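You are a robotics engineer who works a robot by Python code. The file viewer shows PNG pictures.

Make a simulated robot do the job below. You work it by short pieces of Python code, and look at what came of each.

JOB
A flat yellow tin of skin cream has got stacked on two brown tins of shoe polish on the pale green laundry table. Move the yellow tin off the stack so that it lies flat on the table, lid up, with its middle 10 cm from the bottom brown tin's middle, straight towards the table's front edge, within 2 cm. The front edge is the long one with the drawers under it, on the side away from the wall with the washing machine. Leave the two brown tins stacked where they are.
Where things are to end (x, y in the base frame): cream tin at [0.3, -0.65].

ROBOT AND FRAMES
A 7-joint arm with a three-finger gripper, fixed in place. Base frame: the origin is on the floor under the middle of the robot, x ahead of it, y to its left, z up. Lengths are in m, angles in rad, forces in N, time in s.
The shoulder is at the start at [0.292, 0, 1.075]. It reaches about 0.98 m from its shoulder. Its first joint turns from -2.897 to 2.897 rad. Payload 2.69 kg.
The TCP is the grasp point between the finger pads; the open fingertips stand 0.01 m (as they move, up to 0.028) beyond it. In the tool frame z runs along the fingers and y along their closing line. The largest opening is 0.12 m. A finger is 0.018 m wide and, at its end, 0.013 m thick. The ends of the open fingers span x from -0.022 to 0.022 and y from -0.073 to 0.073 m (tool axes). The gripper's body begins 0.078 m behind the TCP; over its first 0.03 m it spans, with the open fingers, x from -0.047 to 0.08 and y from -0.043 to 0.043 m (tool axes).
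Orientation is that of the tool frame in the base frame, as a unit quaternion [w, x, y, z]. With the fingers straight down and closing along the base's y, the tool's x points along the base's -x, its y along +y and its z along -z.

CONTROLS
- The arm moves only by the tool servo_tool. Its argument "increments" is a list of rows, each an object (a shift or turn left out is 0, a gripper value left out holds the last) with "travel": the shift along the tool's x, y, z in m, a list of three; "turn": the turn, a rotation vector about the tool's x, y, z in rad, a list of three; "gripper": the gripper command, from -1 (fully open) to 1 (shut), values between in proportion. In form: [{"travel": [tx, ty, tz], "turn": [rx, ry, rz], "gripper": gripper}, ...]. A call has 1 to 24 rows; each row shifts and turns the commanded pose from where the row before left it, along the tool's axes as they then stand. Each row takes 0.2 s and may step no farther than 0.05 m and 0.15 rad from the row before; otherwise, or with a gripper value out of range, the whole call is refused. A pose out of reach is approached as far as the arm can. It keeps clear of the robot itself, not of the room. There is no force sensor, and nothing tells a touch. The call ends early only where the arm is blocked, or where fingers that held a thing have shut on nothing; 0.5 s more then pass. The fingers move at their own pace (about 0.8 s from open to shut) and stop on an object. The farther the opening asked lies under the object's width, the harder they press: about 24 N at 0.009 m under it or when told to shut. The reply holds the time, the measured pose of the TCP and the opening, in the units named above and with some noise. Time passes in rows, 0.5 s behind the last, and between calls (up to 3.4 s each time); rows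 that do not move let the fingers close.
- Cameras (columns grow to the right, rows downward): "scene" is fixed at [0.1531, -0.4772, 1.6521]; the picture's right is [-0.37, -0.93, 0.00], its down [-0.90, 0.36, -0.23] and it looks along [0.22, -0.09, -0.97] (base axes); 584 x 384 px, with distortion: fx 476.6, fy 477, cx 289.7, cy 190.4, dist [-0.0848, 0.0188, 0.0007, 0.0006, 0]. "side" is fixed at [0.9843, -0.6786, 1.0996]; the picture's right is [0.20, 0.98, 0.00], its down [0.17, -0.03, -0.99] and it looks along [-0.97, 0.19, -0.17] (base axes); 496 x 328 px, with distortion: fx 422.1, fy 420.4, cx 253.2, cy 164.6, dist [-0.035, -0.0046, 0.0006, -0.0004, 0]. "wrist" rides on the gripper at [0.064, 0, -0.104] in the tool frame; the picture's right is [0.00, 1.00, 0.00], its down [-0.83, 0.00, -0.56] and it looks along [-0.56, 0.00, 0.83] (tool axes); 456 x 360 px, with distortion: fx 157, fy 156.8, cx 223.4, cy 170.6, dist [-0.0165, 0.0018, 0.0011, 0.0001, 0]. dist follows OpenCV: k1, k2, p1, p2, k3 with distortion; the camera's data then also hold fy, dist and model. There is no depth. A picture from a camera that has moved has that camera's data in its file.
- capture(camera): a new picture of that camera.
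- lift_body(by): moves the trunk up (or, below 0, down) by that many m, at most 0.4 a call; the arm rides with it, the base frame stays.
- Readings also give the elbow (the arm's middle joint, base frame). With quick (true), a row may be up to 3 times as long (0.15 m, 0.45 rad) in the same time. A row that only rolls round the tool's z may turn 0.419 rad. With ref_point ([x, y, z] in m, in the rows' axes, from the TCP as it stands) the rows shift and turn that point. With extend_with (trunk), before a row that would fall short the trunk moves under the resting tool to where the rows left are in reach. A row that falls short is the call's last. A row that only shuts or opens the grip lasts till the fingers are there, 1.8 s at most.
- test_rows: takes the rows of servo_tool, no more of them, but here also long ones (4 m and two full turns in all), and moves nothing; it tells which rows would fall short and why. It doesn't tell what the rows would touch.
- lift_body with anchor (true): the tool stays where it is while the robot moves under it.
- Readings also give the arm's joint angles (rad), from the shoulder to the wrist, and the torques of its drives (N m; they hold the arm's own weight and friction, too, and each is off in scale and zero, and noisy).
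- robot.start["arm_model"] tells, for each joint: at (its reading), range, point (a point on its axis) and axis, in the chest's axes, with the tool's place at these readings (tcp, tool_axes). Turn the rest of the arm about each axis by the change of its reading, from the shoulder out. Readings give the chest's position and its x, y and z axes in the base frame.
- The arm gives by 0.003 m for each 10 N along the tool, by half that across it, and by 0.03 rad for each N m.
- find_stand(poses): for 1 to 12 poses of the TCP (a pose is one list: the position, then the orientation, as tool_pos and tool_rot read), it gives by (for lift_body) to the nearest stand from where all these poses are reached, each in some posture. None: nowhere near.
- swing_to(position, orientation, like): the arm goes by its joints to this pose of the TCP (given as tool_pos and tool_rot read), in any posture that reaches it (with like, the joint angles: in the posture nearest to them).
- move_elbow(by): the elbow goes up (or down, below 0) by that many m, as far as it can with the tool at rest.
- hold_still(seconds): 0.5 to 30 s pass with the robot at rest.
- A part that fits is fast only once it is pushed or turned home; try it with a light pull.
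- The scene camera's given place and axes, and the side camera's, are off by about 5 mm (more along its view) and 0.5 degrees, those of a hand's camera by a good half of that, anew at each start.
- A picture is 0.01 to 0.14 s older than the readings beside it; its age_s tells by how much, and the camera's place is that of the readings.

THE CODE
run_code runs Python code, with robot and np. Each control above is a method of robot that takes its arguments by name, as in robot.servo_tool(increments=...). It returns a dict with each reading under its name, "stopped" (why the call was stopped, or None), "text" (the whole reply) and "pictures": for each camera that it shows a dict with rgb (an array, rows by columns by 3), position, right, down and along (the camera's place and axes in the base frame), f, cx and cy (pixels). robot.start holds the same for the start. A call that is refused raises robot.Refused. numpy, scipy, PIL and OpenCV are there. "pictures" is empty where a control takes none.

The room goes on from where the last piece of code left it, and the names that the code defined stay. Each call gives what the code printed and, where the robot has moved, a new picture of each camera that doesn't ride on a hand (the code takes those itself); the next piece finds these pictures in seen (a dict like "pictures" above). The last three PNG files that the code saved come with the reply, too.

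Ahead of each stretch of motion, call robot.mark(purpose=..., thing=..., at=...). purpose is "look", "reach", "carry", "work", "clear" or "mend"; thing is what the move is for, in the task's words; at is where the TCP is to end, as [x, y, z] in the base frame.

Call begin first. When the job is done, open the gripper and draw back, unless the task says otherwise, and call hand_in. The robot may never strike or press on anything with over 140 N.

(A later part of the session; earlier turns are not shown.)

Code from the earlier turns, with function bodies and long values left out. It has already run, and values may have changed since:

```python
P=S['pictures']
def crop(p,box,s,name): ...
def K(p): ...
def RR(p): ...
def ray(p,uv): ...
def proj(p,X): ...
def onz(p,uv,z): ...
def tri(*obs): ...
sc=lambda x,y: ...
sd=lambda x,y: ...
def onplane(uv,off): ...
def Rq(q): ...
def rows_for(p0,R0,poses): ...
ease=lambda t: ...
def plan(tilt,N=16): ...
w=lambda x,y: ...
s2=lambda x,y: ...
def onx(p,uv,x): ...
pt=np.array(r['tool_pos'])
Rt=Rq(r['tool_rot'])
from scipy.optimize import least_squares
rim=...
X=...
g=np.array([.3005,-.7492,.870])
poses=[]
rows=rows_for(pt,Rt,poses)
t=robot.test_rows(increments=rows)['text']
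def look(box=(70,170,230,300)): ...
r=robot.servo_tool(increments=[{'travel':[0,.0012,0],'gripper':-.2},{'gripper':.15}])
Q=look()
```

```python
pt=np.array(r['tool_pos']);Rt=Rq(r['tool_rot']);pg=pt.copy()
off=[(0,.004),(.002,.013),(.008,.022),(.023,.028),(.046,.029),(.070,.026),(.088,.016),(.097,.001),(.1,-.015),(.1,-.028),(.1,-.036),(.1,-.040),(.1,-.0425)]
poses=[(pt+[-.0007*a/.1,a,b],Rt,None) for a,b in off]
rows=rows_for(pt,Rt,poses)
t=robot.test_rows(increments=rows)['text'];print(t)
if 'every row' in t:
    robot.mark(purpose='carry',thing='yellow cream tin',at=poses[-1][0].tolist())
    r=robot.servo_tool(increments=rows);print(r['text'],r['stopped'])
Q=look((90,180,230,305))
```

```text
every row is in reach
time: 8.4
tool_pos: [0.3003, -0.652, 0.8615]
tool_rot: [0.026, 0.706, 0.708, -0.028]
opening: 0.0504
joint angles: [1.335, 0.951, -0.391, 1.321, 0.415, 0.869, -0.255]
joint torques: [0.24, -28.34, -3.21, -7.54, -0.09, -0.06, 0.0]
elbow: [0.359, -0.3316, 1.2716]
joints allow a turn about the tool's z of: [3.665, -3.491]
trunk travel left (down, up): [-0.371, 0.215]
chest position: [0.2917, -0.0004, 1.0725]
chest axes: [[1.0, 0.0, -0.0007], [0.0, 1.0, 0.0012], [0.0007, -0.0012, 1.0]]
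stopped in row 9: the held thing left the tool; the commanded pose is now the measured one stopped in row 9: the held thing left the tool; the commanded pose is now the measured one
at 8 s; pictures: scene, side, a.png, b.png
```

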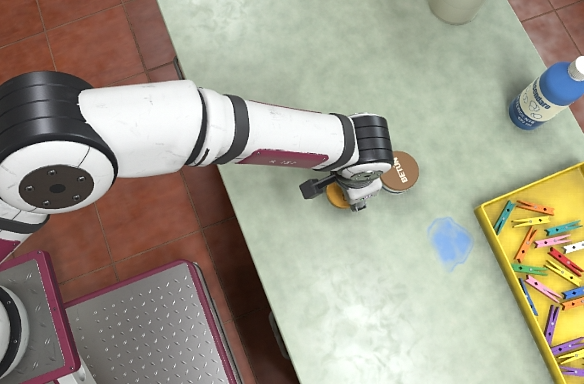

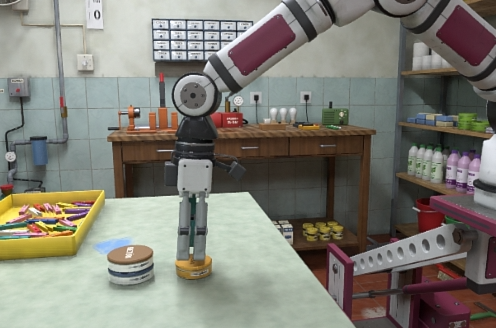

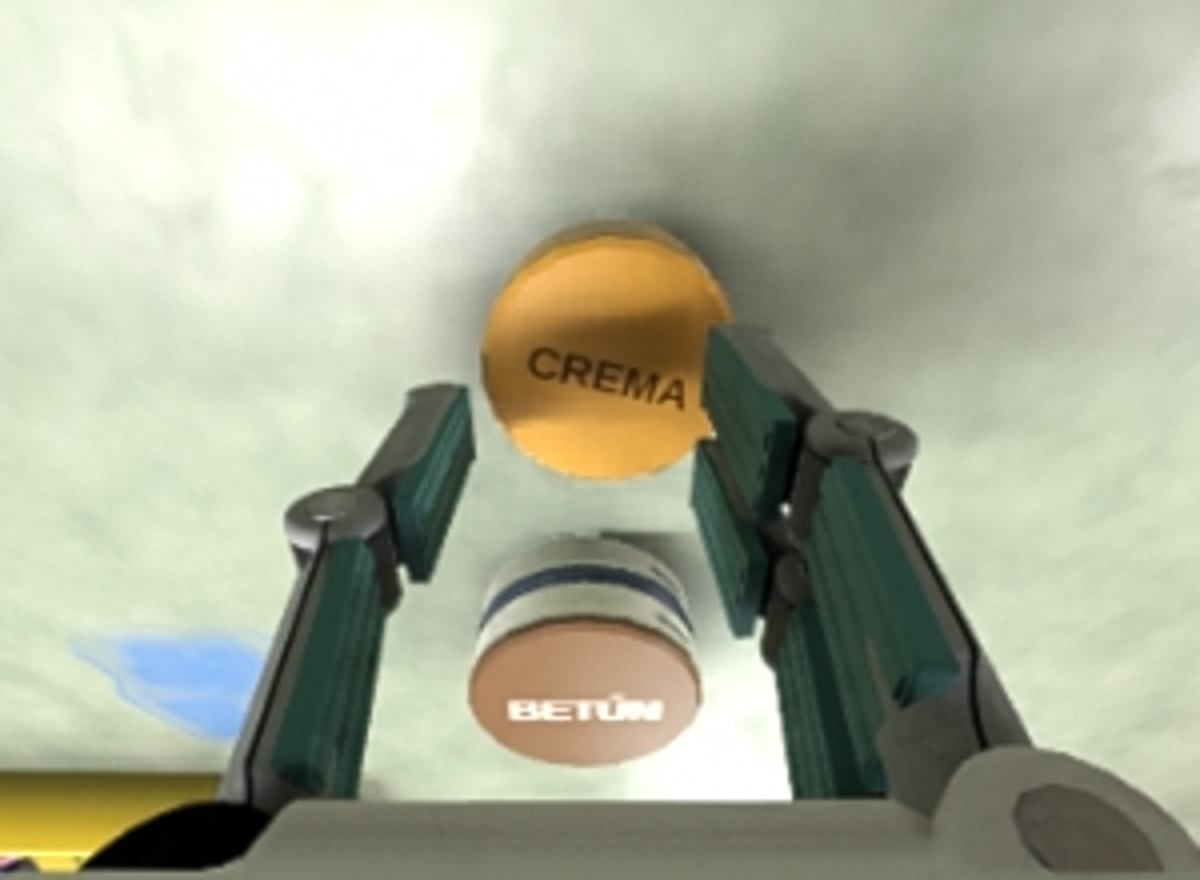

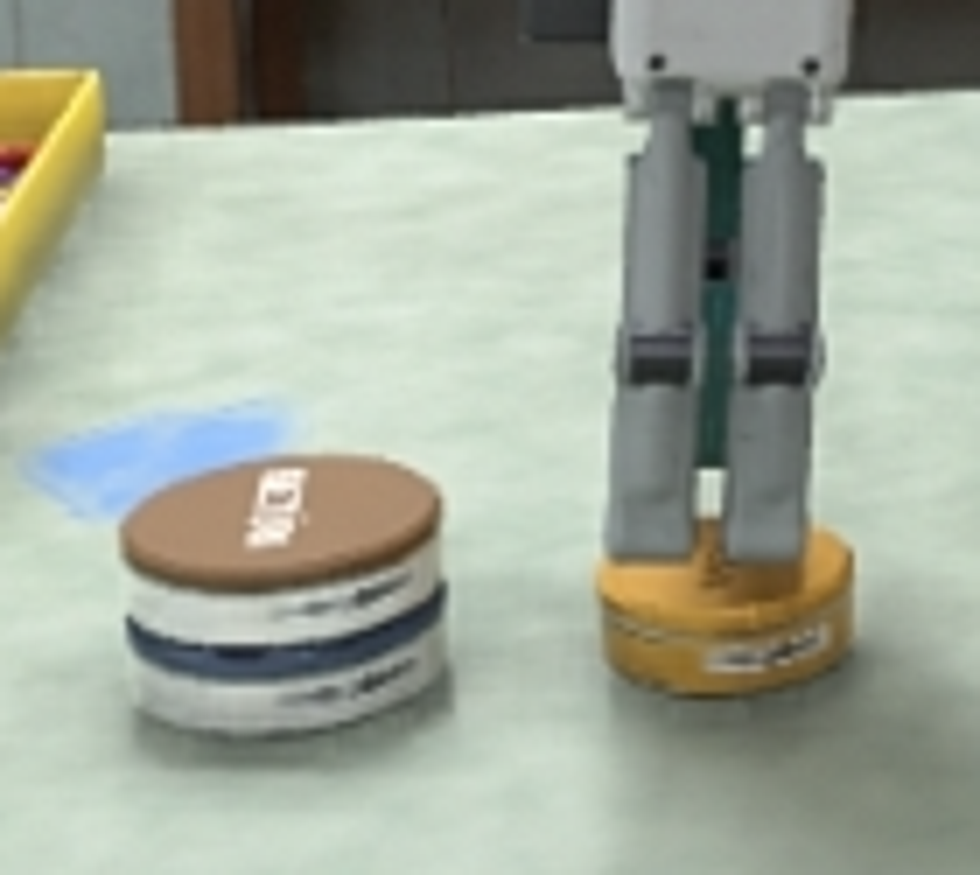

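```python
w2=lambda x,y:(78+x/4-.5,40+y/4-.5)
s3=lambda x,y:(90+x/7-.5,180+y/7-.5)
Y,e=tri((Q['wrist'],w2(607,376)),(Q['side'],s3(725,562)));print('yellow top',Y,e)
Bn,e=tri((Q['wrist'],w2(586,709)),(Q['side'],s3(281,514)));print('brown top',Bn,e)
rim=[(483,355),(497,420),(540,465),(600,481),(665,470),(510,290),(560,247),(615,235),(675,252),(720,300)]
for z in (.816,.819,.822):
    X=np.array([onz(Q['wrist'],w2(*a),z) for a in rim])
    f=least_squares(lambda v:np.linalg.norm(X[:,:2]-v[:2],axis=1)-v[2],[.3,-.65,.03]);print(z,f.x,np.abs(f.fun).max())
print(Y-Bn)
crop(Q['side'],(165,240,225,290),14,'b.png')
```

```text
yellow top [ 0.30551345 -0.64557184  0.81848635] [np.float64(0.0009402338436356742), np.float64(0.0009402338436358508)]
brown top [ 0.30186663 -0.74982184  0.83836255] [np.float64(0.0009597384228839787), np.float64(0.0009597384228842529)]
0.816 [ 0.30662241 -0.645479    0.03194569] 0.0009345503332881255
0.819 [ 0.30648145 -0.64409307  0.03128565] 0.0009152413724185376
0.822 [ 0.3063405  -0.64270714  0.03062562] 0.0008959323940024404
[ 0.00364682  0.10425001 -0.0198762 ]
at 8 s; pictures: b.png
```

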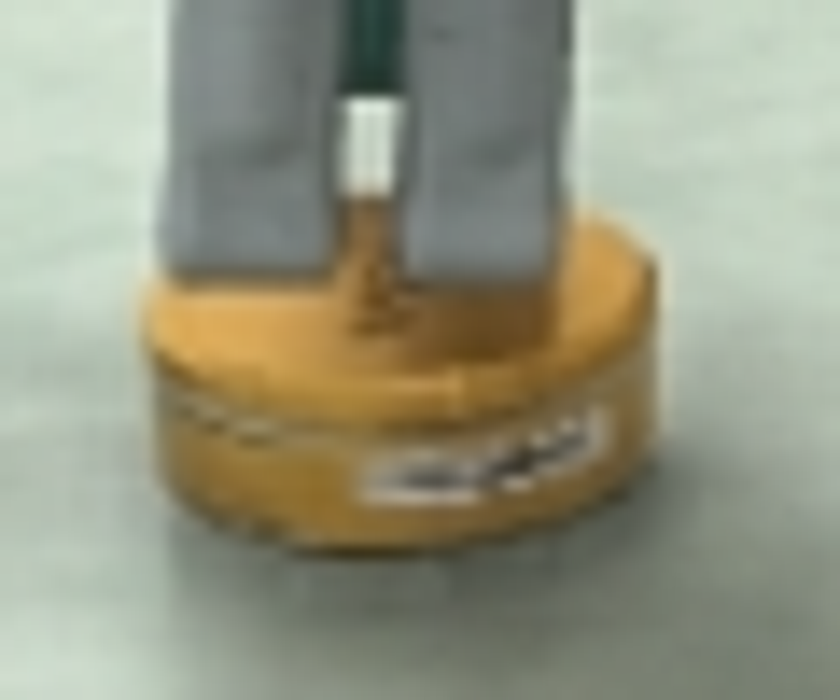

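```python
pt=np.array(r['tool_pos']);Rt=Rq(r['tool_rot'])
end=np.array([.33,-.54,.97]);c=pt+[0,0,.09];poses=[]
for i in range(1,9):
    s=ease(i/8);poses.append(((1-s)**2*pt+2*s*(1-s)*c+s*s*end,Rt,max(-1,.15-.3*i)))
rows=rows_for(pt,Rt,poses)
t=robot.test_rows(increments=rows)['text'];print(t)
if 'every row' in t:
    robot.mark(purpose='clear',thing='yellow cream tin',at=end.tolist())
    r=robot.servo_tool(increments=rows);print(r['text'],r['stopped'])
Q={c:robot.capture(camera=c)['pictures'][c] for c in('wrist','side','scene')}
crop(Q['scene'],(310,135,440,225),8,'a.png');crop(Q['side'],(95,230,225,300),8,'b.png')
```

```text
every row is in reach
time: 10.4
tool_pos: [0.3287, -0.5399, 0.9703]
tool_rot: [0.025, 0.706, 0.708, -0.029]
opening: 0.12
joint angles: [1.155, 0.559, -0.468, 1.738, 0.319, 0.841, -0.192]
joint torques: [0.78, -20.82, -2.14, -7.4, -0.09, -0.07, -0.06]
elbow: [0.3733, -0.2243, 1.3901]
joints allow a turn about the tool's z of: [3.84, -3.84]
trunk travel left (down, up): [-0.371, 0.215]
chest position: [0.2917, -0.0001, 1.0725]
chest axes: [[1.0, 0.0, -0.0007], [0.0, 1.0, 0.0008], [0.0007, -0.0008, 1.0]] None
at 10 s; pictures: scene, side, a.png, b.png
```

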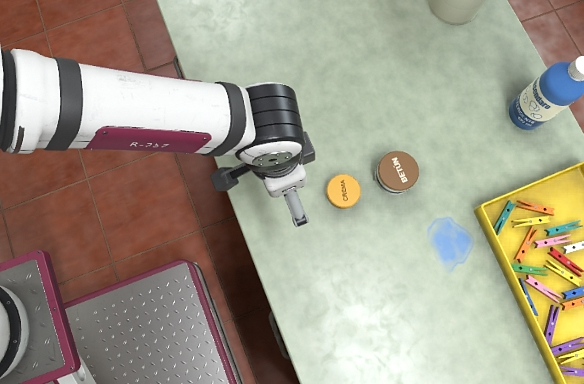

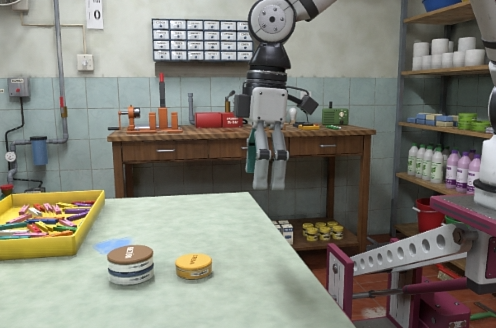

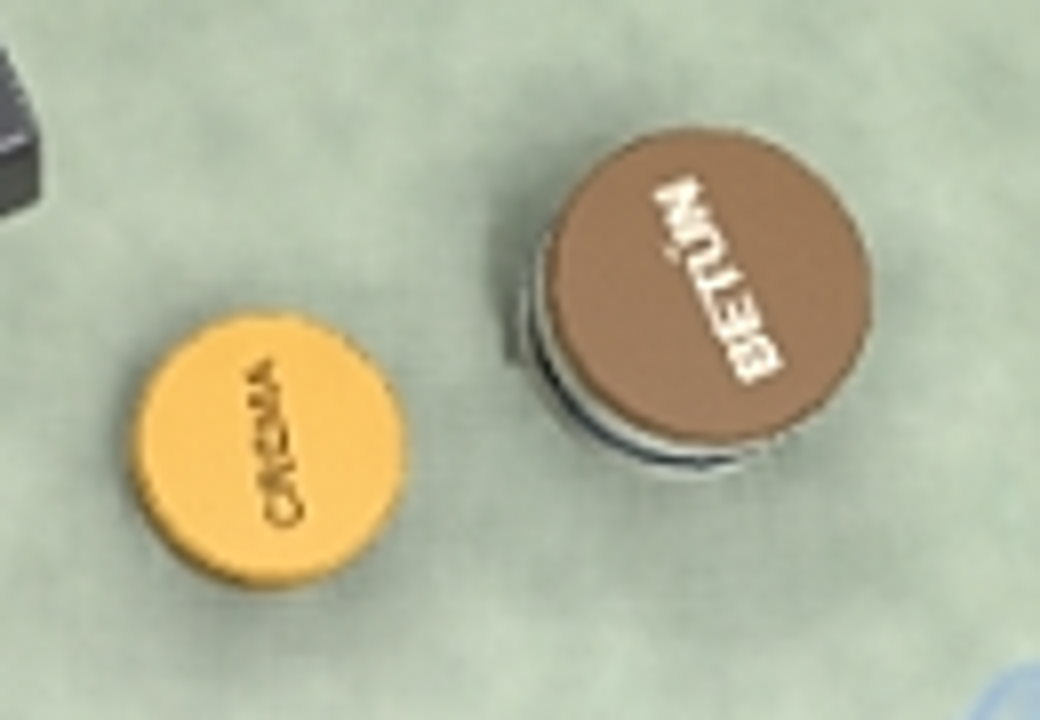

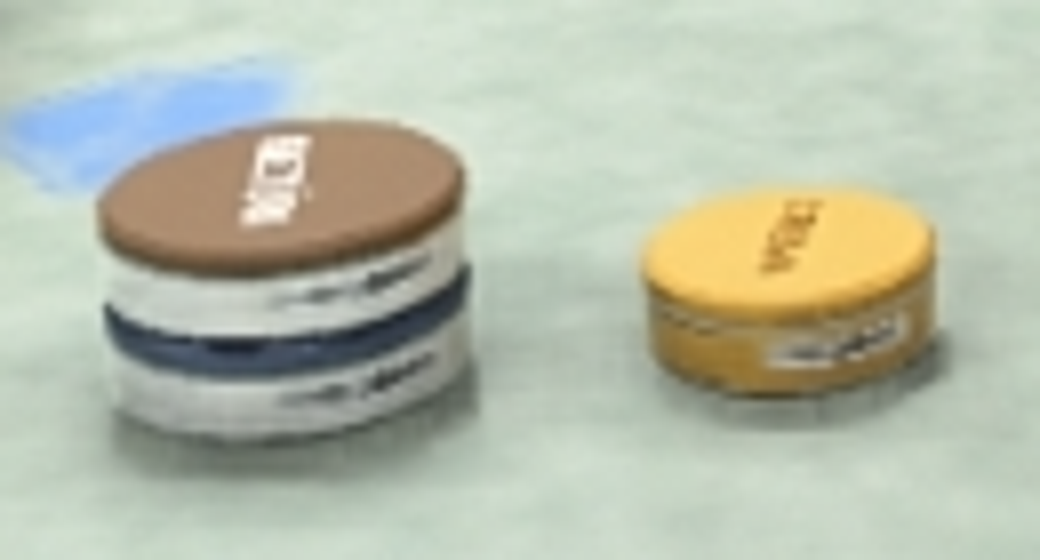

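```python
a=lambda x,y:(310+x/8-.5,135+y/8-.5);b=lambda x,y:(95+x/8-.5,230+y/8-.5)
Y,_=tri((Q['scene'],a(272,445)),(Q['side'],b(790,243)));Bn,_=tri((Q['scene'],a(713,282)),(Q['side'],b(282,187)))
print(Y,Bn,Y-Bn)
```

```text
[ 0.30192574 -0.64381705  0.81680155] [ 0.29653075 -0.74735217  0.83477189] [ 0.00539499  0.10353513 -0.01797034]
at 10 s; pictures: none, as the robot has not moved
```

Request:
hand_in()

```text
Handed in.
```

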